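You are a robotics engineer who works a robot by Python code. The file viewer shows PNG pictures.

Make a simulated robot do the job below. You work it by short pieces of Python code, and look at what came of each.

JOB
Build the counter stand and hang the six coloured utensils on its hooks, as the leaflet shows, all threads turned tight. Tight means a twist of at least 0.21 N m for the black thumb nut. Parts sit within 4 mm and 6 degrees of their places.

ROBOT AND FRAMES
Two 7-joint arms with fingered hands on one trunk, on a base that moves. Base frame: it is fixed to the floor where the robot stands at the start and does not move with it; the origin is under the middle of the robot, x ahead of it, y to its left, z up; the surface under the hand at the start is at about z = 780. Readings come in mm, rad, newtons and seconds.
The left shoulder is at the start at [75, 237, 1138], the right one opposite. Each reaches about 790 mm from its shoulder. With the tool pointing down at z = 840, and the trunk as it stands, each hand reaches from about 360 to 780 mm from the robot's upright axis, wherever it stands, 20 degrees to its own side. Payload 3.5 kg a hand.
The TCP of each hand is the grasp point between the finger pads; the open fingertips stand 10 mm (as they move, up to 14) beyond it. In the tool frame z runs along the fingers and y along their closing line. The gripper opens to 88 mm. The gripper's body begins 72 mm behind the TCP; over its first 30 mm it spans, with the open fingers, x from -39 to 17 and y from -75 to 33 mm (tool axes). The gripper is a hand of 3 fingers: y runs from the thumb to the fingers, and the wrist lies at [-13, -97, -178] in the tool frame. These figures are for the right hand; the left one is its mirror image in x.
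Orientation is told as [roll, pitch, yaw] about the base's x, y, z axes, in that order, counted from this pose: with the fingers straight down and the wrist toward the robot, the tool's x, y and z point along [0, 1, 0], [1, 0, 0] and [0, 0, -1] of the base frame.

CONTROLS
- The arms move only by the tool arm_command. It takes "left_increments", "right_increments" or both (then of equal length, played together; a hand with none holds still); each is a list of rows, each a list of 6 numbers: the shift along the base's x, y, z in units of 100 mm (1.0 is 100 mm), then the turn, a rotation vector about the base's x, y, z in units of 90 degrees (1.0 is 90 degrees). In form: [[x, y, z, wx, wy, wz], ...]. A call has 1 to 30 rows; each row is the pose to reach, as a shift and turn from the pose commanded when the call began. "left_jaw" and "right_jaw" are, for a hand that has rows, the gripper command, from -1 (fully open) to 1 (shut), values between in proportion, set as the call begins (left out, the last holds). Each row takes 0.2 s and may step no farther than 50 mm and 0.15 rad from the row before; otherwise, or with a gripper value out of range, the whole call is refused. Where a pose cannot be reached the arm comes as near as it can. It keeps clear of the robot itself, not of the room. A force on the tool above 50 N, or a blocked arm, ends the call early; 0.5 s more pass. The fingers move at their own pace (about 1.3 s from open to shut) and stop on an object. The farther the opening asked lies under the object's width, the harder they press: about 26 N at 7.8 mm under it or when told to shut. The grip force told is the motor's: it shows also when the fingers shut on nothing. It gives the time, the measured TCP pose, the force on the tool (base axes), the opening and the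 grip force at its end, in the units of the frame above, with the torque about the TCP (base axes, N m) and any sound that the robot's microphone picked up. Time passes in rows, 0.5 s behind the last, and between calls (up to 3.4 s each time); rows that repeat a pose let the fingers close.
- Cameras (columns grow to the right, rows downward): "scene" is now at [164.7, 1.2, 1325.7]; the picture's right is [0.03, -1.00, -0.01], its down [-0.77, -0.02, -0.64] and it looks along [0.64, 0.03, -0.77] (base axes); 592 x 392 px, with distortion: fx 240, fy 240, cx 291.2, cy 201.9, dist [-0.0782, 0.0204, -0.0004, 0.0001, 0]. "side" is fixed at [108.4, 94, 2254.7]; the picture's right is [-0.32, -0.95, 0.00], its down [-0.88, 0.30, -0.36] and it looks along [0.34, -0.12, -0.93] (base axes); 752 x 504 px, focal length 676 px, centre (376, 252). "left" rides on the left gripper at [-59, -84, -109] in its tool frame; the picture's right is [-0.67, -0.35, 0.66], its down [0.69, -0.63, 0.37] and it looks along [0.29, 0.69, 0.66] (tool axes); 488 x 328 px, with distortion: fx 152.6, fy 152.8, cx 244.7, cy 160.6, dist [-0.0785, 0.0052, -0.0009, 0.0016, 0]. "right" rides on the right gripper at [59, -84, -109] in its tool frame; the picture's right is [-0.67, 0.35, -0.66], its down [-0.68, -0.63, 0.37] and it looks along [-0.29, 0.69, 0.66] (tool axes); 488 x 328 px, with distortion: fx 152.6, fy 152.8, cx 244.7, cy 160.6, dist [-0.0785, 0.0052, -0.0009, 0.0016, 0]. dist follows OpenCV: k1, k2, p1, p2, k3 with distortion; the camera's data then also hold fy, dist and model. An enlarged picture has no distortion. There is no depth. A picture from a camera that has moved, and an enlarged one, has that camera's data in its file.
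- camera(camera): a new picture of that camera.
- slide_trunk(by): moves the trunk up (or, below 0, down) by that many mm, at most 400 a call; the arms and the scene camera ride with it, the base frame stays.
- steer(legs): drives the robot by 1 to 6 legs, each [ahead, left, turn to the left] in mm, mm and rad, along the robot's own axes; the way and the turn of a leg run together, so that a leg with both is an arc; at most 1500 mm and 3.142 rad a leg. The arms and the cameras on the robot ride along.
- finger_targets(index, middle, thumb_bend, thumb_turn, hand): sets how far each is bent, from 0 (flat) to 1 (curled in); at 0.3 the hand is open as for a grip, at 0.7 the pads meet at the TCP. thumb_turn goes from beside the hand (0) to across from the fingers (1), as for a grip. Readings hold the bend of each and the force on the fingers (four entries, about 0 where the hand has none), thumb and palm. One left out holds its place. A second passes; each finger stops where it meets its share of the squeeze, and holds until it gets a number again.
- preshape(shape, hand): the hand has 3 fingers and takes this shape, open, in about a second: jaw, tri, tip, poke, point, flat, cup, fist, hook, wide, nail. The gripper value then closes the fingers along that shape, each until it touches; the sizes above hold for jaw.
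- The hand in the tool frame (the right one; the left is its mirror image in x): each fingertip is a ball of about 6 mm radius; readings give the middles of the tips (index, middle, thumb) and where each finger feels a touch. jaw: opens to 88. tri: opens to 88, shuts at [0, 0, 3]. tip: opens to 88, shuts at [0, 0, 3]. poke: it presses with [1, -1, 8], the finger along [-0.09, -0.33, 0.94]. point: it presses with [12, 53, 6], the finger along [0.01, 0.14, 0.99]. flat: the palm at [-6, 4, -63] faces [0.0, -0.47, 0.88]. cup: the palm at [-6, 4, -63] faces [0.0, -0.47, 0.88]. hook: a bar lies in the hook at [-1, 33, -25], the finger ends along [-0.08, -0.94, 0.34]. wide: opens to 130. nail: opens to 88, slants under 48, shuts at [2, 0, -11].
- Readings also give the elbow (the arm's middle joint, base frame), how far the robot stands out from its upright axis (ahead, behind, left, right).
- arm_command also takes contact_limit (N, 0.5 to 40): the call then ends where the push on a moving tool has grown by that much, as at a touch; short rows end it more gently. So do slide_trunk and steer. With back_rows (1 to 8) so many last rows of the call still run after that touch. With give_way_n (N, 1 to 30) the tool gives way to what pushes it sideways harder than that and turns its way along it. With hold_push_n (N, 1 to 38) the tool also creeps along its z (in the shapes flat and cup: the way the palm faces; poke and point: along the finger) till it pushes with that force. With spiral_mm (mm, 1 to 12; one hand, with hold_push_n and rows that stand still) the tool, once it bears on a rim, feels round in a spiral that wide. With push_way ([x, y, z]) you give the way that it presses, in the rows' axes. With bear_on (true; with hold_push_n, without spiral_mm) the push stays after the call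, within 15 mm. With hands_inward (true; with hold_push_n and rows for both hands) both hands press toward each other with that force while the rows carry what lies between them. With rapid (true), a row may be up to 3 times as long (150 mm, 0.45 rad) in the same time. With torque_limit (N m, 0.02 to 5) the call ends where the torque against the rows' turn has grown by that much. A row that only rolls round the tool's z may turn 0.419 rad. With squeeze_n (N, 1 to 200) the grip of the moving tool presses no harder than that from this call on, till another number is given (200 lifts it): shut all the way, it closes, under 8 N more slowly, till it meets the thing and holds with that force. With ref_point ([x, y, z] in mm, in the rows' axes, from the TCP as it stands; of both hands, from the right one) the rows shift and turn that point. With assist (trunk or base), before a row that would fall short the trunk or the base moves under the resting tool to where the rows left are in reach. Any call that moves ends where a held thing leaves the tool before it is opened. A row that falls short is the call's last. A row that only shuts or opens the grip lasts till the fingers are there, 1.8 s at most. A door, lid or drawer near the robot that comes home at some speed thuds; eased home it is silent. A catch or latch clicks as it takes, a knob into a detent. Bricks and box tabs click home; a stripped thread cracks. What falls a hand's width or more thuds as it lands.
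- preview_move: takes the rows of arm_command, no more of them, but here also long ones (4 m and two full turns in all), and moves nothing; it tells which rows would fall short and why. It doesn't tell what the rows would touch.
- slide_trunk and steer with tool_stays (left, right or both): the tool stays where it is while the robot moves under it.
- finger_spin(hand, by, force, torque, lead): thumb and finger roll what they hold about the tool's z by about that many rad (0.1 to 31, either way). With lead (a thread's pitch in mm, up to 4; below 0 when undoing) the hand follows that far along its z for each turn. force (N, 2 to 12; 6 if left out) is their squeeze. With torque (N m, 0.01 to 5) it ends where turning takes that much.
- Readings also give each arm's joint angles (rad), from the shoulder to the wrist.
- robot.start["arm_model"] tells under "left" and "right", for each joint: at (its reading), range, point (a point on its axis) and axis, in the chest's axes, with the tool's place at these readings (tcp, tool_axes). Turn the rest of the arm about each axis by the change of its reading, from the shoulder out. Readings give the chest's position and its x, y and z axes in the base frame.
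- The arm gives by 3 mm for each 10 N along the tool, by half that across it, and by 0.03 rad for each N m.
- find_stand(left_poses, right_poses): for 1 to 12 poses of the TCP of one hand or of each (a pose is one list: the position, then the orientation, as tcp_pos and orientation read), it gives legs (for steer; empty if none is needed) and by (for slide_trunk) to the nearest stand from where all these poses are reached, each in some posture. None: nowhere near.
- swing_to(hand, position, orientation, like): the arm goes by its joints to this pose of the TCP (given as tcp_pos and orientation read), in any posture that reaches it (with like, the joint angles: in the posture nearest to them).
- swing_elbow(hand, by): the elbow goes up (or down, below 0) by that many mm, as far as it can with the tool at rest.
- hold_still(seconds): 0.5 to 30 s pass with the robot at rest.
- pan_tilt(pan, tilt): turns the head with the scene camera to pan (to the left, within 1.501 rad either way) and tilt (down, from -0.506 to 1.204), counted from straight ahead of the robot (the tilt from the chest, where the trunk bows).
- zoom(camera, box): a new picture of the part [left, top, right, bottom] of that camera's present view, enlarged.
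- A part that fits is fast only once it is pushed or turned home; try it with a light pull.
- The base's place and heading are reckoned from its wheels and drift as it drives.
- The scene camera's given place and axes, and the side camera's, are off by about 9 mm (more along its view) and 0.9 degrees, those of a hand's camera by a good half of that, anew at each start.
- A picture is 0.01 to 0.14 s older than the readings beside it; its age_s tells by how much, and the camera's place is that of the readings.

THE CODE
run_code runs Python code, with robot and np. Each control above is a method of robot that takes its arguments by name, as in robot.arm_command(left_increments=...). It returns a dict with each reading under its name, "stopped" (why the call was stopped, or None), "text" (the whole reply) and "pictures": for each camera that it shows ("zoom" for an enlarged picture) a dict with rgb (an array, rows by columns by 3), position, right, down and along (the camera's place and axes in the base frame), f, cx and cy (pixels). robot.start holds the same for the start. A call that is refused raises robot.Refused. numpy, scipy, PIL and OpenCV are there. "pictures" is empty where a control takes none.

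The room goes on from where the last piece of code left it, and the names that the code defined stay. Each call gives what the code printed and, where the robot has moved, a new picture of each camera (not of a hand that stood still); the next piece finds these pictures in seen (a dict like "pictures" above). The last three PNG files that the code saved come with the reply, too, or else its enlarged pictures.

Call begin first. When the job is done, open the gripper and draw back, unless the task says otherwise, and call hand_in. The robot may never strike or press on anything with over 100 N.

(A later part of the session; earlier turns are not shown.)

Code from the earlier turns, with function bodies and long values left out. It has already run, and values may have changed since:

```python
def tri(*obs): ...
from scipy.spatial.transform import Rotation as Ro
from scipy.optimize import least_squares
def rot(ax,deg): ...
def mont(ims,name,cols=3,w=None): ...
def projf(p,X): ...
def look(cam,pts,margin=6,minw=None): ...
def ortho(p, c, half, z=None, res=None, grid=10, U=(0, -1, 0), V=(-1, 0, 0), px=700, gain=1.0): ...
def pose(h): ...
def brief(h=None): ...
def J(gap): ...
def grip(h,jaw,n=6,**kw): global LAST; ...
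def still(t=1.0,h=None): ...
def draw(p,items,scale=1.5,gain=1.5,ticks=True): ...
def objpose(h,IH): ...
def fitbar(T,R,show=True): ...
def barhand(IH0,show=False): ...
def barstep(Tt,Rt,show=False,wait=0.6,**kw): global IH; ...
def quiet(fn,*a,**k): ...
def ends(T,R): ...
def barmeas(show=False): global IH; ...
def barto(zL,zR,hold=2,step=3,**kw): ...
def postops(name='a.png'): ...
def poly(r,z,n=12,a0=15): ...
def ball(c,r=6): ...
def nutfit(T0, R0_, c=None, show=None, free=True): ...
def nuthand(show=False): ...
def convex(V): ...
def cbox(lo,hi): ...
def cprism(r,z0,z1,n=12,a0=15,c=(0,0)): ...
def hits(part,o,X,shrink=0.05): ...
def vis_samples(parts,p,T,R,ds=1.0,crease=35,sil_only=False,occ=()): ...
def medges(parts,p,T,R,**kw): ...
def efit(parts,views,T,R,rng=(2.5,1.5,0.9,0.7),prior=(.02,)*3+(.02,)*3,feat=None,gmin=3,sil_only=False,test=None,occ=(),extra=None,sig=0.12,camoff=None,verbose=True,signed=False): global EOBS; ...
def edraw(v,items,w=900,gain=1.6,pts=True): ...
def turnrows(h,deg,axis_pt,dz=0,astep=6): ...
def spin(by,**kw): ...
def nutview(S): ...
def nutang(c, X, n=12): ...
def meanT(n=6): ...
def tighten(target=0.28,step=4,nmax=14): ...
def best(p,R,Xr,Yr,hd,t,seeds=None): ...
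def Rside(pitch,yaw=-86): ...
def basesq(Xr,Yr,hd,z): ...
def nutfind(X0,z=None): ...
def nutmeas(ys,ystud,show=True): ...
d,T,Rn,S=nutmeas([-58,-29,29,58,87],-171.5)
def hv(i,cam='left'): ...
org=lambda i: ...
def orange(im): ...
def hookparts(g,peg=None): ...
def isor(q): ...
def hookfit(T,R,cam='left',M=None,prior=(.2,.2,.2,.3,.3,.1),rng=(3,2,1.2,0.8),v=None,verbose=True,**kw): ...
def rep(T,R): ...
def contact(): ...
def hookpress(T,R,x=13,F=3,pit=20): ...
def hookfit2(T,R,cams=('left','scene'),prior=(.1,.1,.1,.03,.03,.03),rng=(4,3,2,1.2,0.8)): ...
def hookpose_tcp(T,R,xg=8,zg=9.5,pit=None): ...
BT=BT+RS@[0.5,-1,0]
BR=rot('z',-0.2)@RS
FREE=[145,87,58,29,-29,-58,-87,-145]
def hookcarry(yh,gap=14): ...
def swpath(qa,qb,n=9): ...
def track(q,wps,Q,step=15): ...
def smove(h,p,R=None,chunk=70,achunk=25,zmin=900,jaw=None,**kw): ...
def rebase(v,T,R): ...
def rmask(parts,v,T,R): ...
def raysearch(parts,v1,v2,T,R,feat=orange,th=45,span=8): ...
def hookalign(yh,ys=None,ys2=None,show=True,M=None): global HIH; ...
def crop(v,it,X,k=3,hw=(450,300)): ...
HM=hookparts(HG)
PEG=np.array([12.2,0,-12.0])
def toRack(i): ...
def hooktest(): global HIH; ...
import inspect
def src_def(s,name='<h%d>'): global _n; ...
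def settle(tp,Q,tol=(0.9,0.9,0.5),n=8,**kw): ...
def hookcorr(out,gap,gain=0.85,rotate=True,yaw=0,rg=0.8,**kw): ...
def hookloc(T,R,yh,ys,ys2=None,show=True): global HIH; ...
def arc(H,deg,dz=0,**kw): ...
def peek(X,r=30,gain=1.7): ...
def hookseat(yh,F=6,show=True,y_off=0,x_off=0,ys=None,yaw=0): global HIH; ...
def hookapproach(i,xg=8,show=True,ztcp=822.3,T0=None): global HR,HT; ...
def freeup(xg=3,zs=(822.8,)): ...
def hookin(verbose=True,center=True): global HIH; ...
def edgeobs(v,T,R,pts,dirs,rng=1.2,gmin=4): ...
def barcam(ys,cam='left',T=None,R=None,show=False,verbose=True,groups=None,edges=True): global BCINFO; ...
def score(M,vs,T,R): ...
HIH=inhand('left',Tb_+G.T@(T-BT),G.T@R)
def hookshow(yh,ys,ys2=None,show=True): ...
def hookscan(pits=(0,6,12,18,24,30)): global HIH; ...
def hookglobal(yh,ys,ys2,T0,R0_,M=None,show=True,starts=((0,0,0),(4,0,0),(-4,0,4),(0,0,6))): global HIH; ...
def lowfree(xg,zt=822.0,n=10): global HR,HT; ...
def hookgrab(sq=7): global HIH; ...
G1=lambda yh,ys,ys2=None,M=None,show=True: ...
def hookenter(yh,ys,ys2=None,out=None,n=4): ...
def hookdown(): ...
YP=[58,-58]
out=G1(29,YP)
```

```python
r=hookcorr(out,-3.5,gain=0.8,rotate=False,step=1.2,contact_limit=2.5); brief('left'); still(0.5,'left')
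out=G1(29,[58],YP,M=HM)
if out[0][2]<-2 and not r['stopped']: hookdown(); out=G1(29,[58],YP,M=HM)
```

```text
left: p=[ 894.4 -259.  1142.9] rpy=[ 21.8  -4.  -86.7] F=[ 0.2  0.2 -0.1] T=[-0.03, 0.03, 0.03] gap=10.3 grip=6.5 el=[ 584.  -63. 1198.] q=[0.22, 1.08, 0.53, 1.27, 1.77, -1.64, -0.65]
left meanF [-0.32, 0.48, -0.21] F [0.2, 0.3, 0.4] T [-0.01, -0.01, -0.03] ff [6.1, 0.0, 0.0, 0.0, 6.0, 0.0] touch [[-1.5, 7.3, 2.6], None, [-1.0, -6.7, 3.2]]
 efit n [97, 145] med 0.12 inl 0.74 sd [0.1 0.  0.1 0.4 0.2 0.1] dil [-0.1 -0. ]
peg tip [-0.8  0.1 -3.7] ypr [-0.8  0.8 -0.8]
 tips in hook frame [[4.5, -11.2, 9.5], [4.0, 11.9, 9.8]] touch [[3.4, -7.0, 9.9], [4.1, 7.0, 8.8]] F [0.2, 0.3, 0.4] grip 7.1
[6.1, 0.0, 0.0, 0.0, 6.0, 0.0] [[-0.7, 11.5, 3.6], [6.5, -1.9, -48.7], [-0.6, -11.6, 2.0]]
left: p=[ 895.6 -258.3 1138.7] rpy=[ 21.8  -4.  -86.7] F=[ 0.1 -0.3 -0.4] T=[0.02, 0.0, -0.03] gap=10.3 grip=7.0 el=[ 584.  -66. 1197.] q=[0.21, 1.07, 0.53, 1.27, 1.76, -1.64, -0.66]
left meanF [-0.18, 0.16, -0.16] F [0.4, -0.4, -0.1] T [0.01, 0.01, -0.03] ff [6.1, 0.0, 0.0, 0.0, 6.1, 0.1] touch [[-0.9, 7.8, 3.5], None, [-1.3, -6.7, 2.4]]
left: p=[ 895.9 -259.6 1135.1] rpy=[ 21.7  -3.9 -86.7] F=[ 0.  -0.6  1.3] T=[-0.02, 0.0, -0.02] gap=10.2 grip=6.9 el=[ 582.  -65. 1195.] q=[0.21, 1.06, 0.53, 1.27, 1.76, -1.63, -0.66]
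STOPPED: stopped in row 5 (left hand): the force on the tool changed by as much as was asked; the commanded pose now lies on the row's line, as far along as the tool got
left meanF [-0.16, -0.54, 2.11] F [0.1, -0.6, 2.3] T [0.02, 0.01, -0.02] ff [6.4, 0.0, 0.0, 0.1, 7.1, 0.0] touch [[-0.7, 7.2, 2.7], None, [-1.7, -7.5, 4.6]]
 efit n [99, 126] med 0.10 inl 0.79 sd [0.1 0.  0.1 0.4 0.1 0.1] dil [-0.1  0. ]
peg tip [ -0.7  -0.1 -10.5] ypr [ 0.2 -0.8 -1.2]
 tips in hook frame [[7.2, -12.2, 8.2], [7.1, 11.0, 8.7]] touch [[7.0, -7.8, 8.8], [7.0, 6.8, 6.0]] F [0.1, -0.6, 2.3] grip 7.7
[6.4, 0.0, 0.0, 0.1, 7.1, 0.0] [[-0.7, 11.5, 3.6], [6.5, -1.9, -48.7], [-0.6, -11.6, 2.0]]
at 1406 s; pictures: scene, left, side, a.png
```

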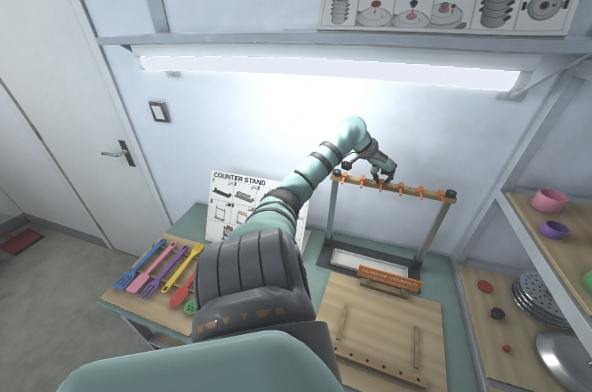

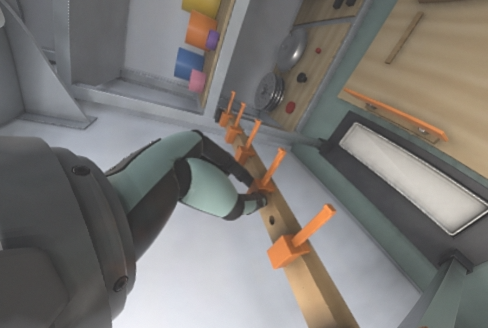

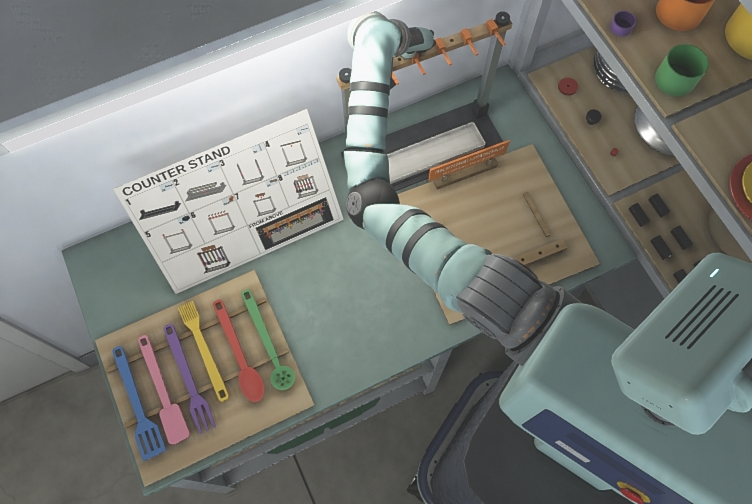

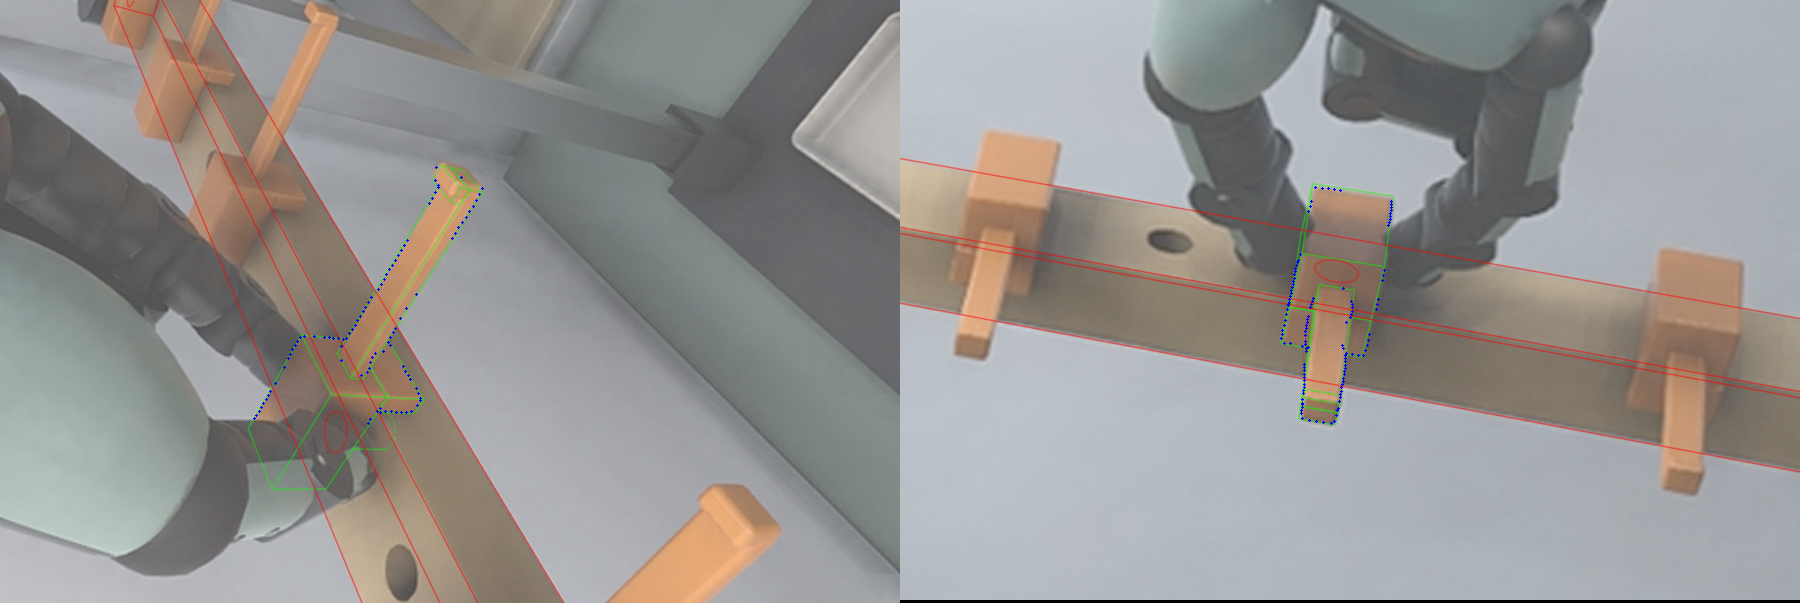

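```python
grip('left',J(24),n=6); FREE.remove(29)
out=hookseat(29,ys=YP,show=False)
p,Q=pose('left'); smove('left',p+BR@[-45,-40,10],Q)
def allhooks(ys=(145,87,29,-29,-87,-145),cams=('left','scene')):
    ref={c:barcam(YP,cam=c) for c in cams}; ims=[]
    for y in ys:
        T=BT+BR@[-12.2,y,0]; R=BR.copy(); vs=[]
        for c in cams:
            try: vs.append(rebase(look(c,[T+R@[x,yy,z] for x in(-48,25) for yy in(-10,10) for z in(-12,14)],4),*ref[c][:2])[0])
            except Exception as e: print('no view',c)
        T,R=efit(HM,vs,T,R,feat=orange,signed=True,sil_only=True,gmin=2,prior=(.5,.5,.5,.1,.1,.1),rng=(2.5,1.5,1,0.8),test=isor,dil=0.4,verbose=False)
        print(y,'peg',BR.T@(T+R@PEG-BT)-[0,y,0],'ypr',Ro.from_matrix(BR.T@R).as_euler('ZYX',degrees=True),[len(o[1]) for o in EOBS]); ims.append(edraw(vs[0],[(HM,T,R,(0,255,0))],w=600))
    mont(ims,'a.png',3)
allhooks()
```

```text
left: p=[ 895.8 -259.2 1135.1] rpy=[ 21.7  -3.9 -86.7] F=[-0.4 -0.1  2.4] T=[0.03, 0.03, 0.01] gap=25.6 grip=0.1 el=[ 582.  -65. 1195.] q=[0.21, 1.06, 0.53, 1.27, 1.76, -1.63, -0.66]
   tips [[0.0, 18.5, 3.8], [6.8, -2.6, -40.3], [0.2, -19.5, 1.5]] ff [0.0, 0.1, 0.0, 0.0, 2.1, 0.0] [('left_touch', [None, None, [-3.0, -22.6, 10.0]])]
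left: p=[ 899.9 -259.6 1152.5] rpy=[ 20.1   0.1 -85.6] F=[-0.2 -0.1  0.5] T=[0.01, 0.03, -0.03] gap=3.5 grip=0.0 el=[ 591.  -70. 1221.] q=[0.27, 1.14, 0.45, 1.23, 1.78, -1.69, -0.58]
   tips [[-0.2, 7.2, 3.2], [6.8, -2.6, -40.3], [-0.9, -7.0, 2.1]] ff [0.1, 0.0, 0.0, 0.0, 0.0, 0.0] []
pressed: cap over bar 15.5 [-0.1, 0.5, 2.2] True [2.0, 0.1, 0.0, 0.1, 0.2, 0.0]
 efit n [142, 152] med 0.10 inl 0.84 sd [0.1 0.  0.1 0.3 0.2 0.1] dil [-0.1  0. ]
peg tip - hole [ -0.8  -0.1 -11.2] (hand cam alone [ -1.2   0.7 -10. ] 0.5 ) hook rot [-0.1 -0.   0.5] bar [2.8 1.  0.3] [ 2.8 -0.6 -0.3] F [0.3, 0.7, -0.3] grip 0.0
elbow lowered [ 590.  -58. 1212.] [ 586. -134. 1165.] [0.4 0.9]
left: p=[ 858.5 -300.6 1166.9] rpy=[ 19.8  -0.2 -86.4] F=[0.1 0.2 0.1] T=[0.03, -0.01, -0.02] gap=21.9 grip=0.0 el=[ 586. -134. 1165.] q=[0.42, 0.85, 0.67, 1.48, 1.64, -2.12, -0.31]
barcam left [np.float64(58.0), np.float64(-58.0)] edges 94 rms 0.44 dT [ 2.   1.1 -0.4] drot [-0.4 -0.1 -0.1]
barcam scene [np.float64(58.0), np.float64(-58.0)] edges 130 rms 0.35 dT [ 3.  -0.8 -0.4] drot [-0.1  0.  -0.1]
145 peg [ -0.   0. -12.] ypr [0. 0. 0.] [0, 0]
87 peg [-2.1  0.  -9.6] ypr [ 0.2 -1.   0.2] [133, 169]
29 peg [ -0.6   0.2 -10.9] ypr [ 0.7 -0.5  0.8] [148, 176]
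-29 peg [ -1.    0.1 -11. ] ypr [-0.9 -0.3  0.3] [109, 139]
-87 peg [ -0.3  -0.4 -11.5] ypr [-0.4 -0.5 -0.1] [112, 165]
-145 peg [  0.3  -0.5 -11.9] ypr [ 3.5 -0.8  0.2] [118, 169]
at 1420 s; pictures: scene, left, side, a.png
```

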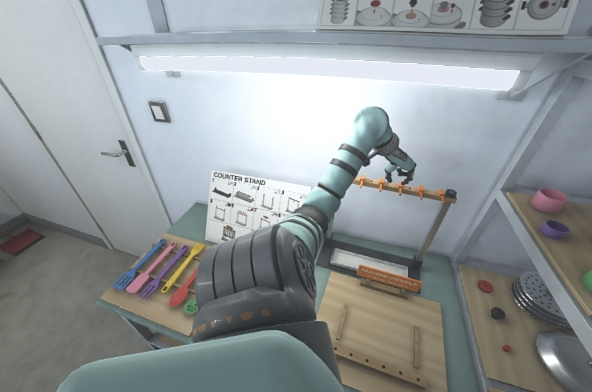

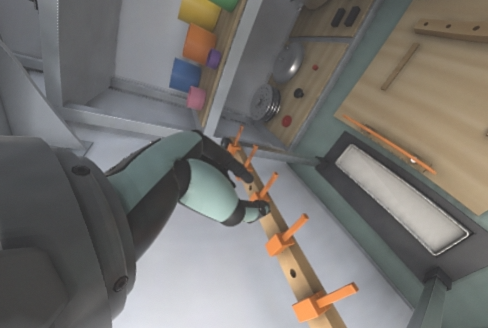

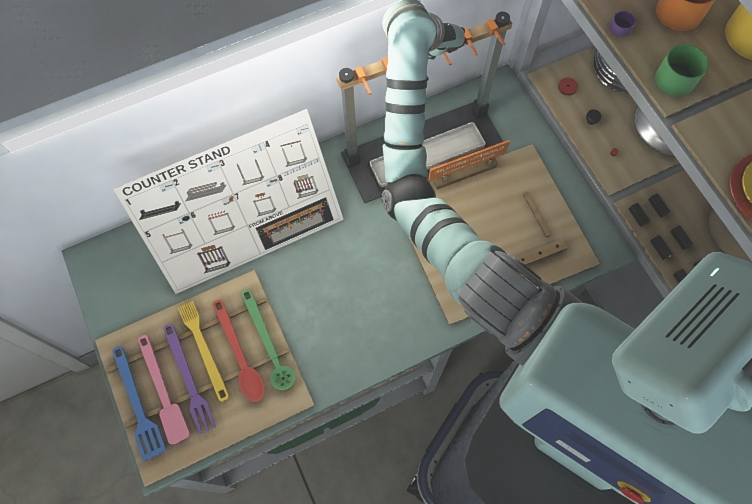

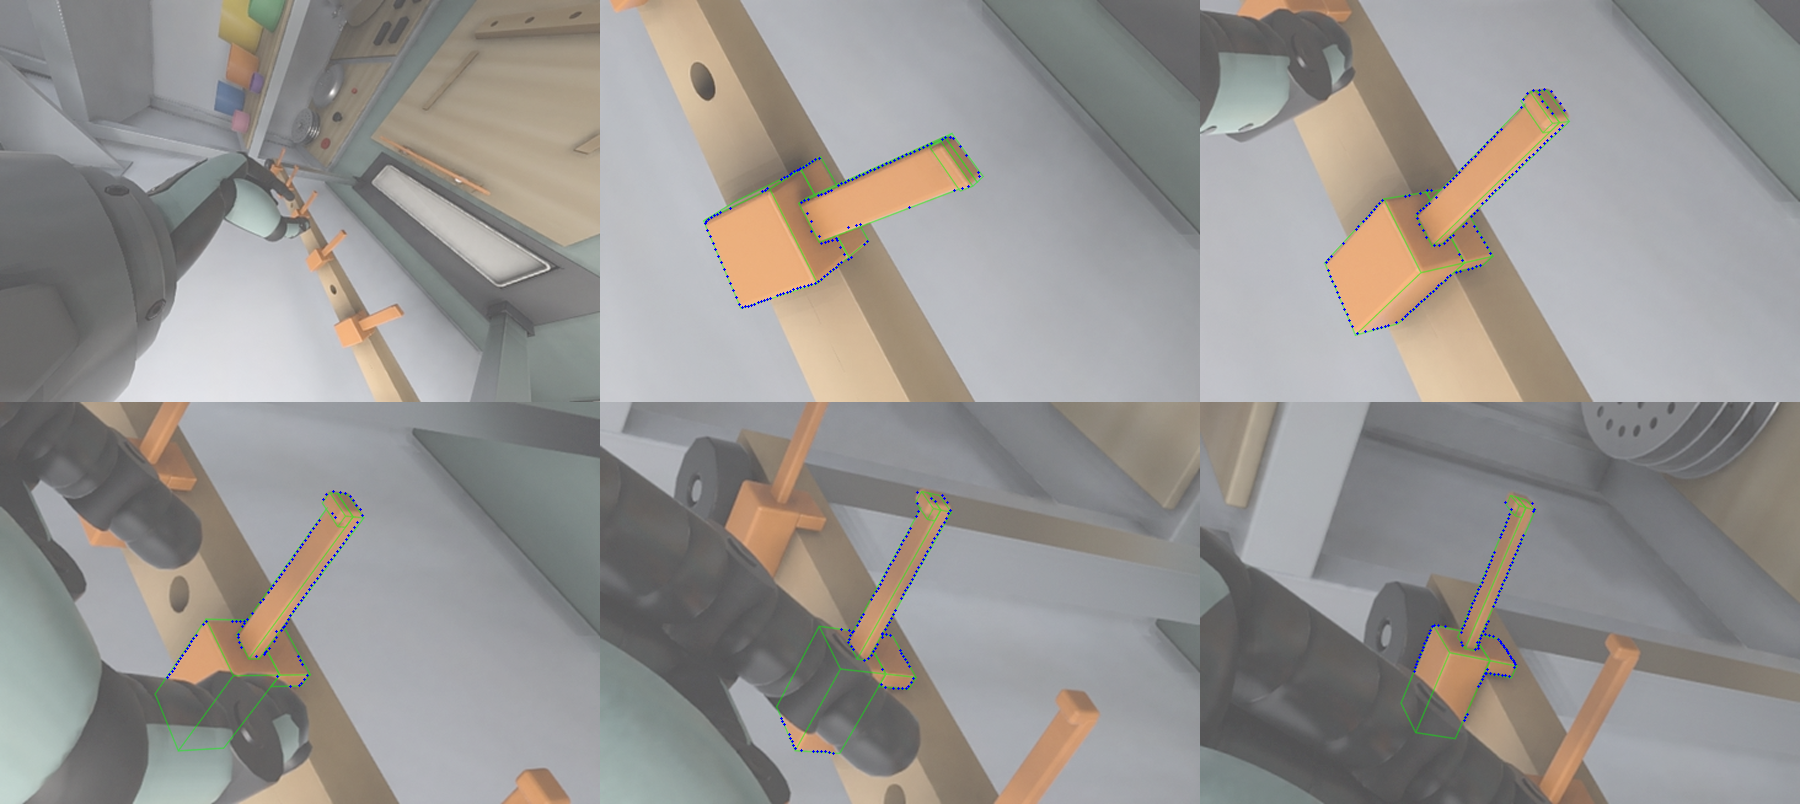

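```python
Q=rot('z',3)@Rside(25,-90)
r=smove('left',[740,-300,1080],Q)
r=smove('left',[705,-345,960],Q)
SC0=np.array([773,-365,850.])
pts=[SC0+[x,y,z] for x in(-15,15) for y in(-110,110) for z in(-55,50)]
SV=[look(c,pts,4) for c in('left','scene','side')]
mont([draw(v,[],scale=900/v['rgb'].shape[1],gain=1.5) for v in SV],'a.png',2)
```

```text
left: p=[ 740.9 -300.4 1079.5] rpy=[ 25.1   0.1 -87.3] F=[-0.3  0.8  1.1] T=[0.0, 0.02, -0.03] gap=21.9 grip=0.1 el=[ 476. -104. 1065.] q=[0.06, 0.49, 0.69, 2.05, 1.48, -2.02, -0.32]
left: p=[ 705.3 -344.7  961.7] rpy=[ 25.2  -0.3 -86.8] F=[-0.2  0.  -0.8] T=[-0.01, 0.02, -0.04] gap=21.9 grip=0.2 el=[ 396. -137. 1028.] q=[-0.02, 0.2, 0.55, 1.97, 1.06, -1.62, -0.66]
at 1425 s; pictures: scene, left, side, a.png
```

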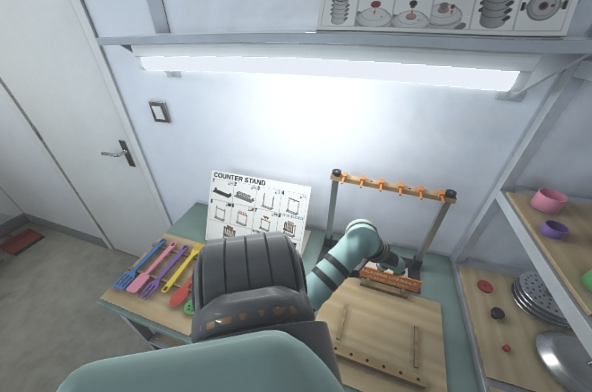

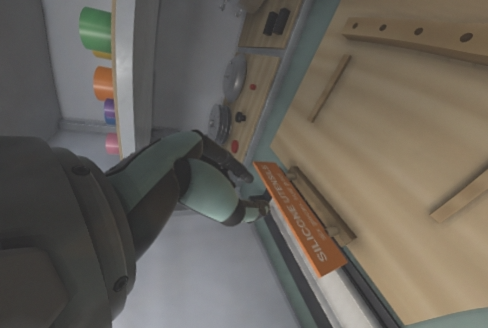

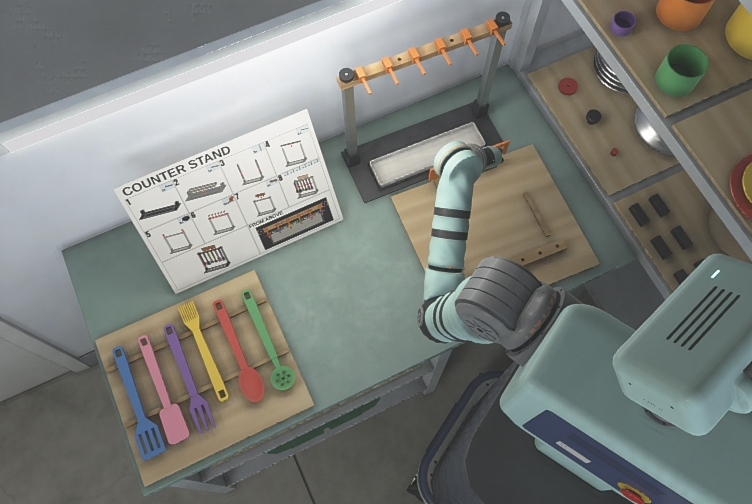

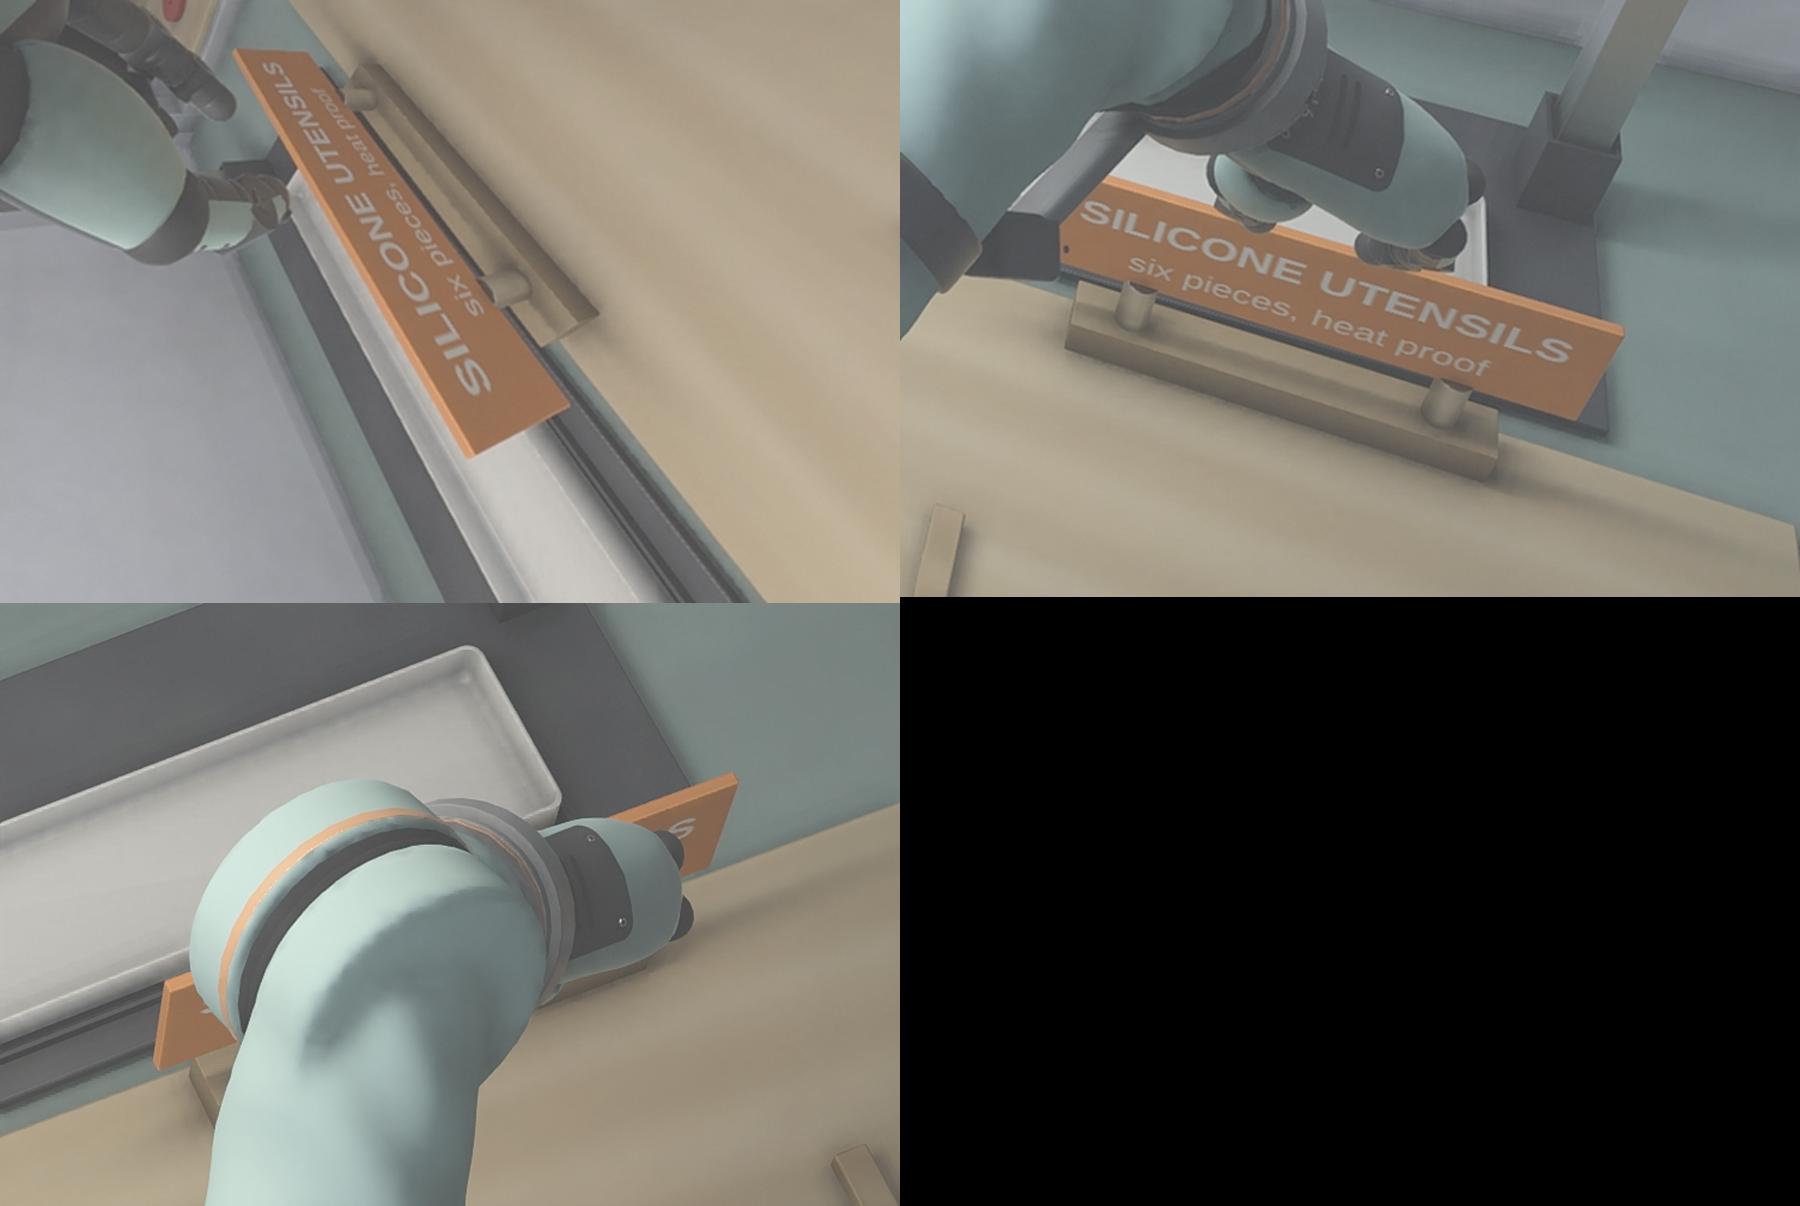

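```python
r=smove('left',[715,-225,900],Q)
SV2=[look(c,pts,4) for c in('left','scene','side')]
mont([draw(v,[],scale=900/v['rgb'].shape[1],gain=1.5) for v in SV2],'a.png',2)
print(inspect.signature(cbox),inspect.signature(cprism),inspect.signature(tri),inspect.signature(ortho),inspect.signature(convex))
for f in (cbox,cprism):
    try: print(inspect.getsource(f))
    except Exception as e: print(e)
```

```text
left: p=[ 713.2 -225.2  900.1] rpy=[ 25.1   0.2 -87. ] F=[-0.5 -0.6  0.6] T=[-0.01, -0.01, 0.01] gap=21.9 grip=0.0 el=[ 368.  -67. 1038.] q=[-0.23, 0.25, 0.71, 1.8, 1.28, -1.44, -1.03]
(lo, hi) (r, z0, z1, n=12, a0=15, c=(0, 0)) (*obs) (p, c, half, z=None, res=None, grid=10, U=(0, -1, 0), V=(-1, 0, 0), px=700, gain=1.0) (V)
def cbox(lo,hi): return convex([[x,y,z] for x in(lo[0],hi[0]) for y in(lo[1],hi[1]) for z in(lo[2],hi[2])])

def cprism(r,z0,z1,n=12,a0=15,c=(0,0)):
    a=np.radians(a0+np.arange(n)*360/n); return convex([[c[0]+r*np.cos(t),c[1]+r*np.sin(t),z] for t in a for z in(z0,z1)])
at 1427 s; pictures: scene, left, side, a.png
```

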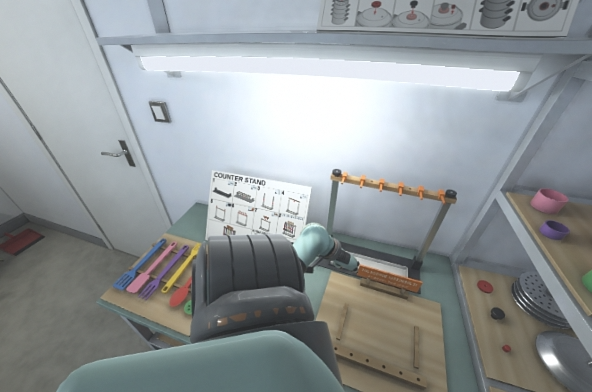

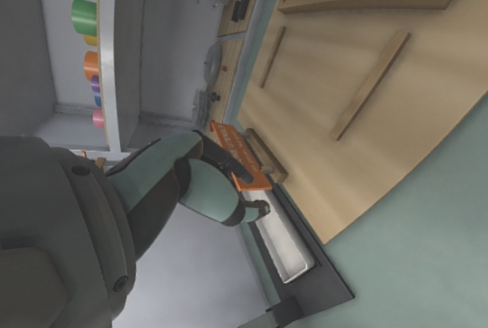

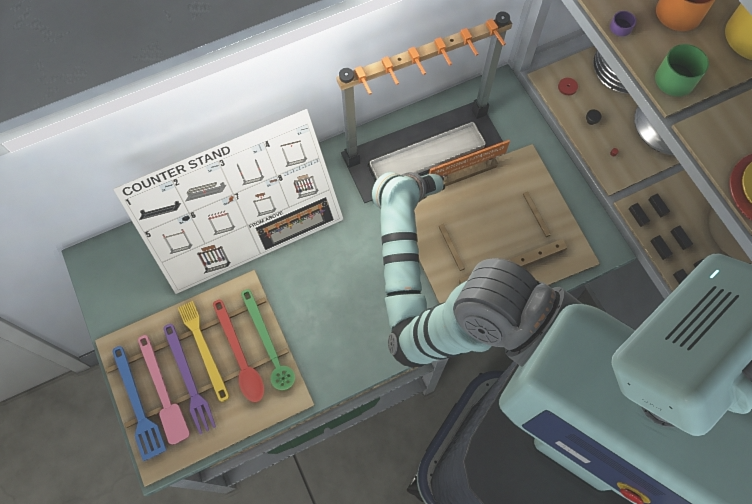

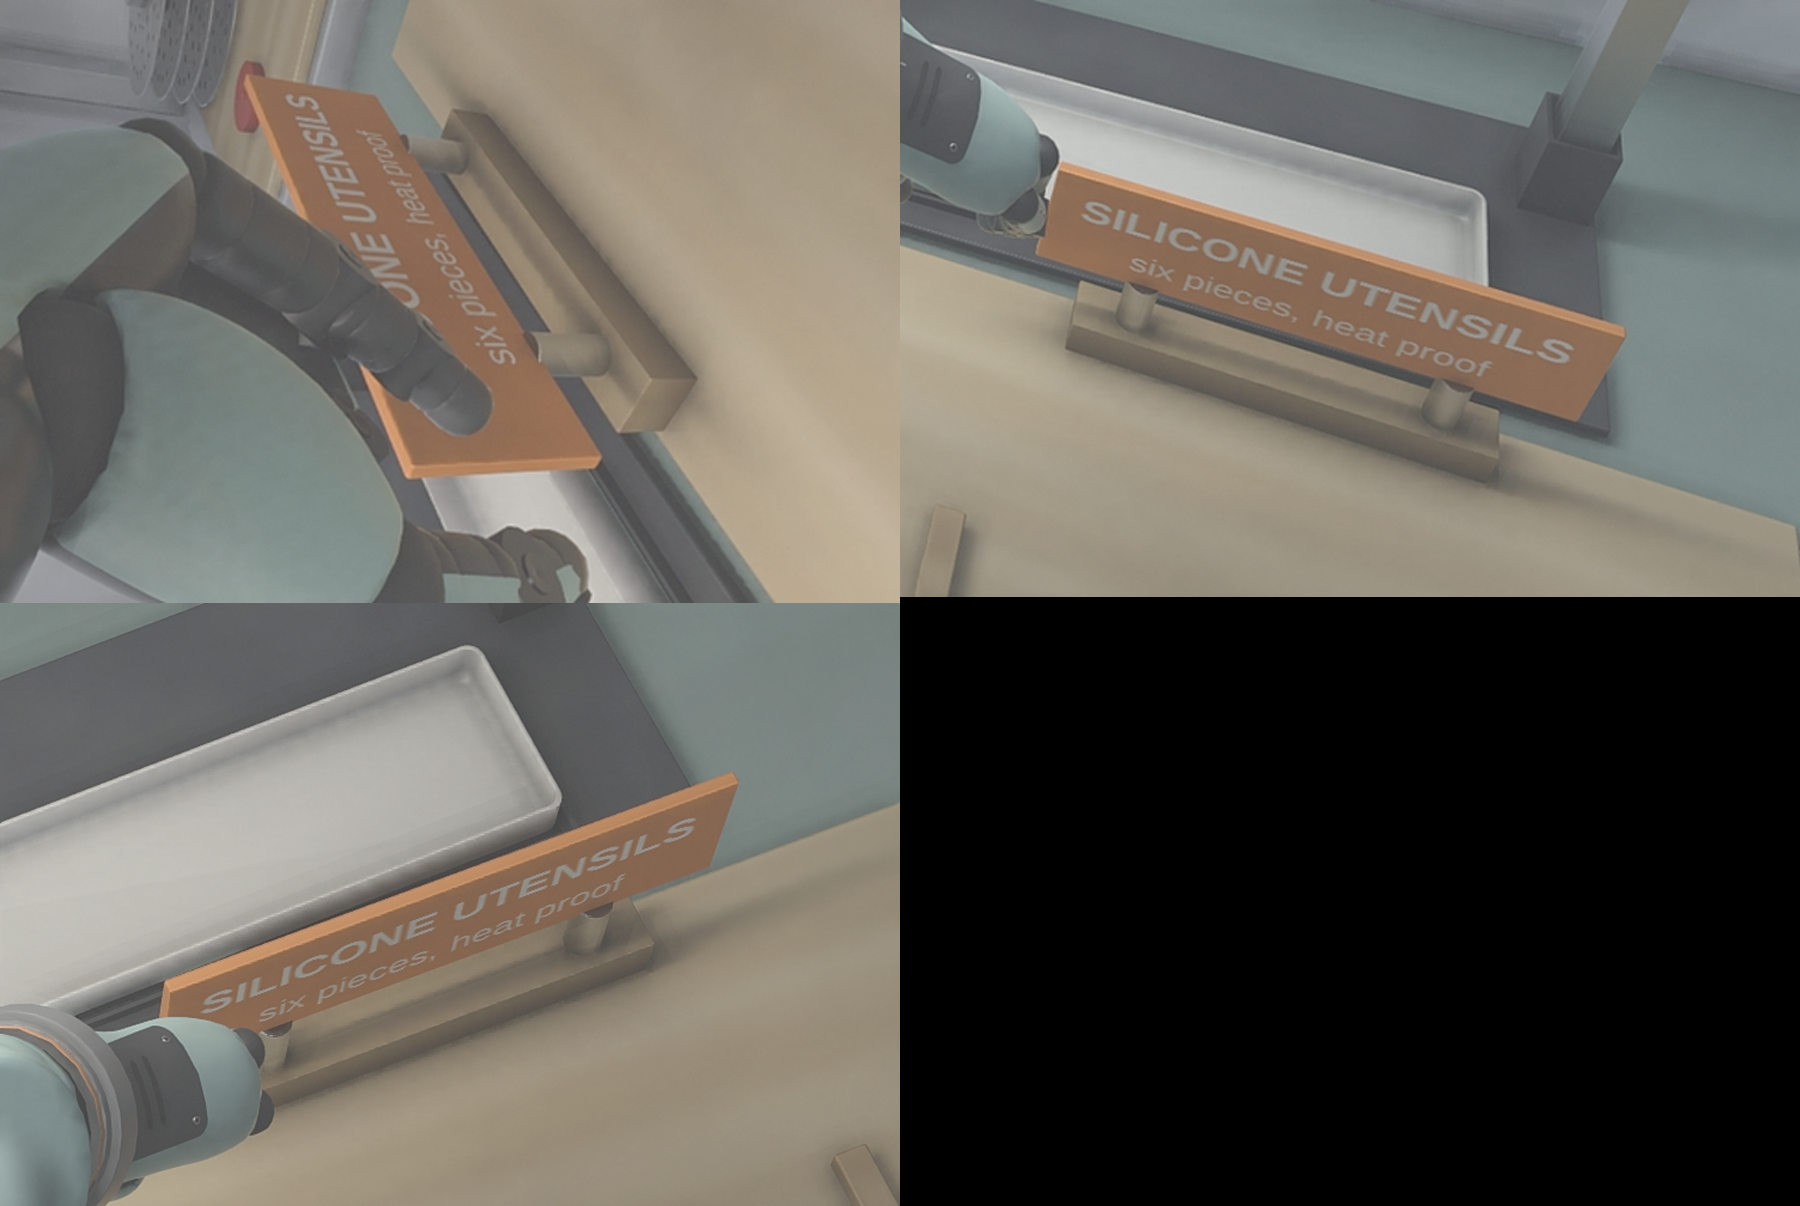

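```python
def px(v,x,y,w=900): s=v['rgb'].shape[1]/w; return ((x+.5)*s-.5,(y+.5)*s-.5)
a,b,c=SV[0],SV2[0],SV2[1]
obsS={'TL':[(a,(473,457)),(b,(412,467)),(c,(1057-900,171))],'BL':[(a,(570,405)),(b,(601,456)),(c,(1036-900,250))],'TR':[(a,(238,50)),(b,(248,75)),(c,(1622-900,336))],'BR':[(a,(325,53)),(b,(376,96)),(c,(1578-900,420))]}
def tri2(obs):
    f=lambda X:np.concatenate([(projf(v,X)[0]-px(v,*u))*np.linalg.norm(X-v['position'])/v['f'] for v,u in obs]); s=least_squares(f,SC0); return s.x,np.abs(s.fun).max()
CS={k:tri2(o) for k,o in obsS.items()}
for k in CS: print(k,CS[k])
print(np.linalg.norm(CS['TL'][0]-CS['TR'][0]),np.linalg.norm(CS['TL'][0]-CS['BL'][0]),np.linalg.norm(CS['TR'][0]-CS['BR'][0]))
print(tri2([(a,(521,286)),(b,(596,354)),(c,(1131-900,322))]),tri2([(a,(369,99)),(b,(459,157)),(c,(1441-900,417))]))
```

```text
TL (array([ 757.4, -261.1,  884.5]), np.float64(0.8718964730504398))
BL (array([ 757.9, -261.4,  830.2]), np.float64(1.3813642756463484))
TR (array([ 768. , -460.3,  883.2]), np.float64(1.0495192082752773))
BR (array([ 767.7, -460.7,  825.9]), np.float64(8.084916686746539))
199.46753716348994 54.22418074584228 57.304482522867566
(array([ 760.4, -302.5,  806.1]), np.float64(1.5790966814652714)) (array([ 768. , -420.6,  805.2]), np.float64(0.9599178474714735))
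at 1427 s; pictures: none, as the robot has not moved
```

```python
def signm(t=4,h=55,s=24,r=6,L=200,peg=False):
    M=[cbox([-t/2,-L/2,s],[t/2,L/2,s+h])]+[cprism(r,0,s,n=16,c=(0,y)) for y in(58,-58)]
    return M+([cprism(3.5,-12,0,n=16,c=(0,y)) for y in(58,-58)] if peg else [])
T=np.array([764.5,-361,805.5]); R=rot('z',3.0)
vs=[SV[0],SV2[0],SV2[1]]
def resid(): return np.concatenate([((projf(v,Tn+P@Rn.T)-U)*nn).sum(1)/s for v,P,U,nn,s in EOBS])
res=[]
for t in (3,4,5):
  for h in (54,55,56):
    Tn,Rn=efit(signm(t,h)[:1],vs[:2],T,R,feat=orange,signed=True,sil_only=True,gmin=2,prior=(.1,.1,.1,.03,.03,.03),rng=(3,2,1.2,0.8),test=isor,verbose=False)
    r_=resid(); print(t,h,len(r_),np.mean(np.minimum(np.abs(r_),0.6)).round(3),Tn,np.degrees(Ro.from_matrix(Rn).as_rotvec()))
Tn,Rn=efit(signm()[:1],vs[:2],T,R,feat=orange,signed=True,sil_only=True,gmin=2,prior=(.1,.1,.1,.03,.03,.03),rng=(3,2,1.2,0.8),test=isor,verbose=False)
mont([edraw(v,[(signm(),Tn,Rn,(0,255,0))],pts=False) for v in vs],'a.png',2)
```

```text
3 54 815 0.319 [ 762.7 -360.9  805.9] [0.1 2.2 3. ]
3 55 810 0.3 [ 763.8 -360.8  805.2] [0.1 1.1 3. ]
3 56 822 0.281 [ 764.7 -360.8  804.5] [0.1 0.2 3. ]
4 54 799 0.29 [ 764.  -360.6  805.8] [0.3 1.  3.2]
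4 55 706 0.272 [ 764.2 -360.7  805.1] [0.2 0.6 3.3]
4 56 850 0.279 [ 764.9 -360.9  804.6] [ 0.1 -0.1  3.2]
5 54 803 0.255 [ 763.8 -360.5  805.7] [0.4 1.  3.6]
5 55 834 0.266 [ 764.8 -360.6  805. ] [0.3 0.  3.5]
5 56 743 0.286 [ 766.3 -360.7  804.7] [ 0.1 -1.5  3.4]
at 1427 s; pictures: a.png
```

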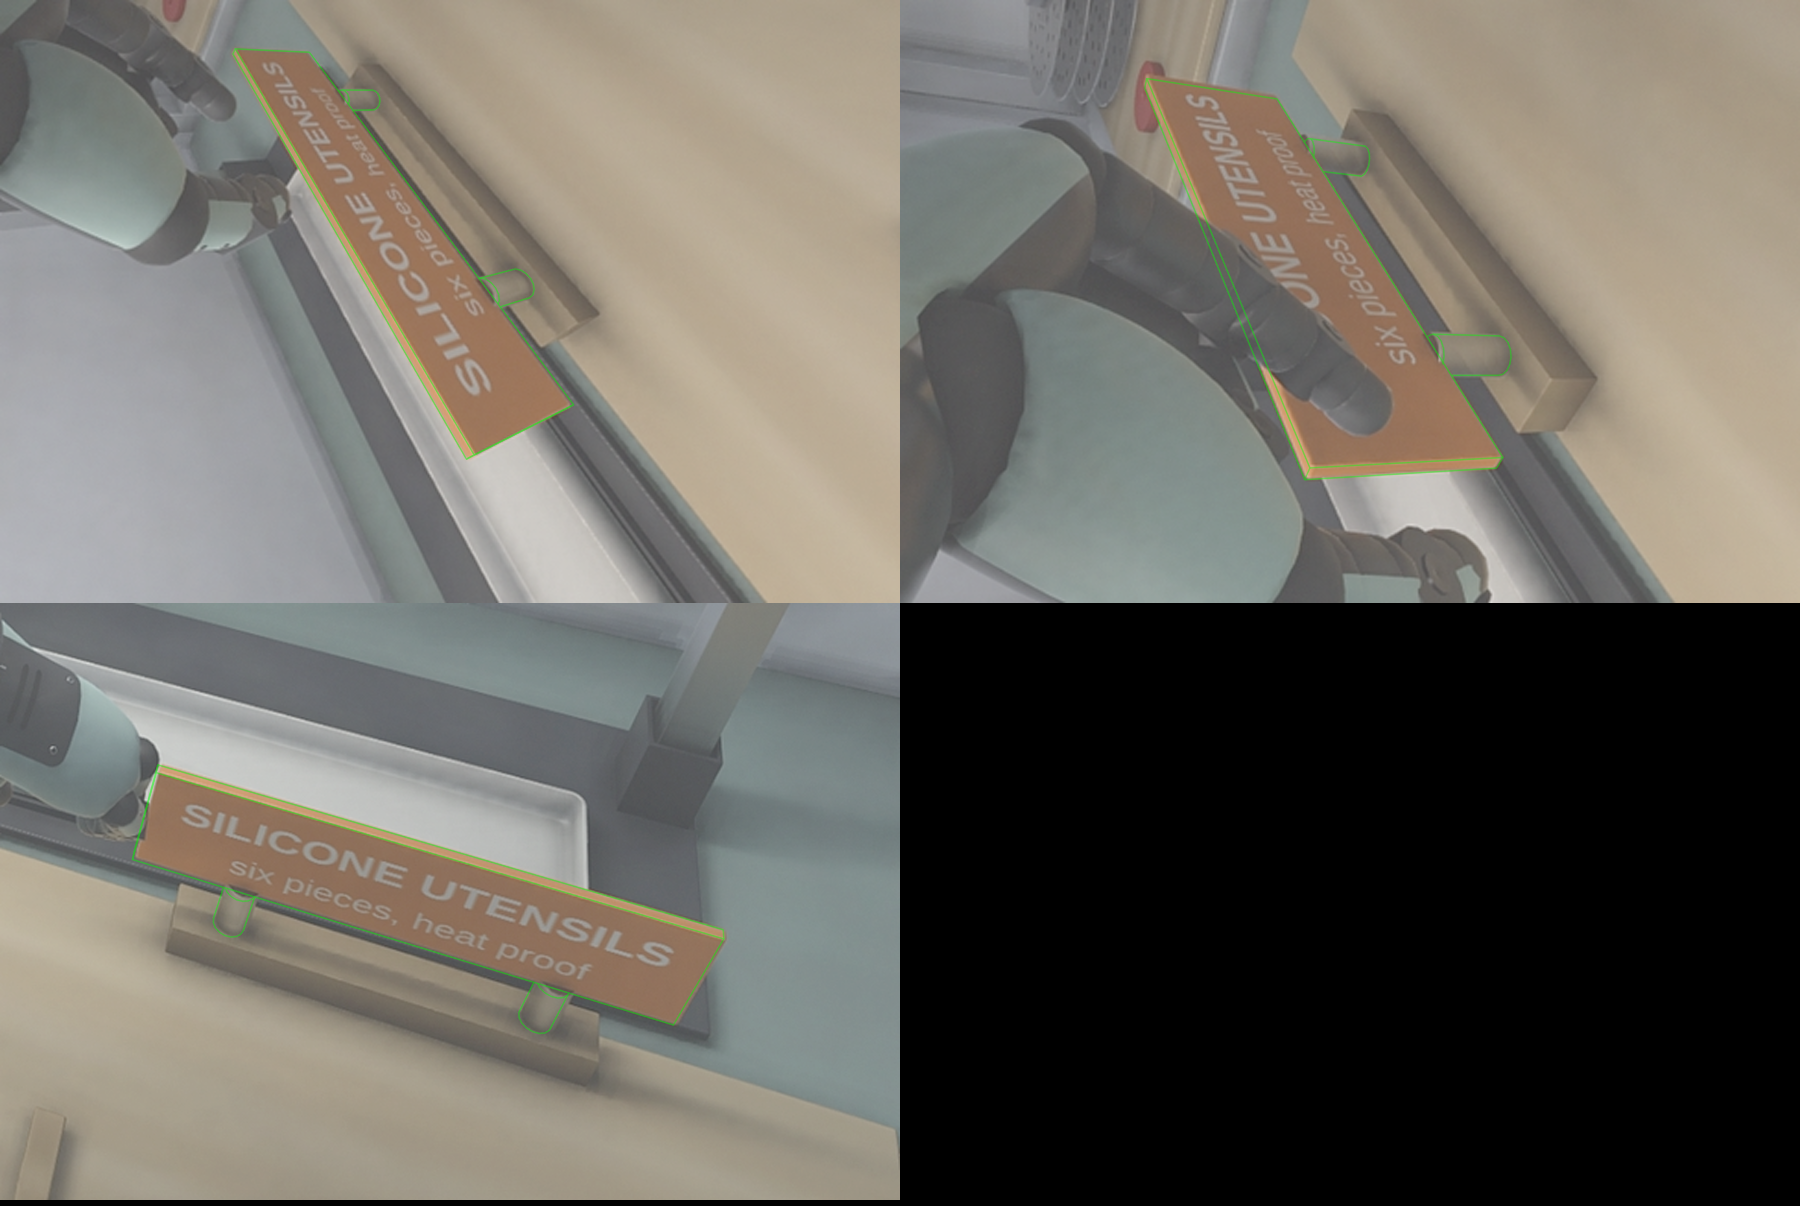

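```python
SGT=np.array([764.2,-360.7,805.1]); SGR=rot('z',3.1); SM=signm(); SMP=signm(peg=True)
print([j['range'] for j in robot.start['arm_model']['left']['joints']] if 'joints' in robot.start['arm_model']['left'] else robot.start['arm_model']['left'])
```

```text
{'at': [1.08176, -0.26983, 0.19286, 1.82771, 0.66165, -2.63039, 1.07146], 'range': [[-1.15192, 2.96706], [-0.40143, 2.56563], [-2.56563, 2.56563], [0.03491, 2.51327], [-2.86234, 2.86234], [-2.86234, 2.86234], [-3.00197, 3.00197]], 'point': [[37.1, 174.7, 0.6], [54.7, 239.0, 10.6], [121.9, 202.9, -37.7], [294.8, 116.2, -126.4], [351.0, 106.1, -49.4], [417.7, 109.5, 133.2], [457.3, 109.5, 95.1]], 'axis': [[0.0005, -0.9558, -0.2941], [0.4676, -0.2597, 0.8449], [-0.7446, 0.3994, 0.5349], [-0.378, -0.9127, 0.1554], [-0.3431, -0.0179, -0.9391], [-0.8874, -0.4152, -0.2005], [-0.7207, 0.0008, 0.6932]], 'slides': [False, False, False, False, False, False, False], 'tcp': [541.5, 96.6, -27.0], 'tool_axes': [[-0.0003, 1.0, -0.0015], [0.9874, 0.0005, 0.1584], [0.1584, -0.0014, -0.9874]]}
at 1427 s; pictures: none, as the robot has not moved
```

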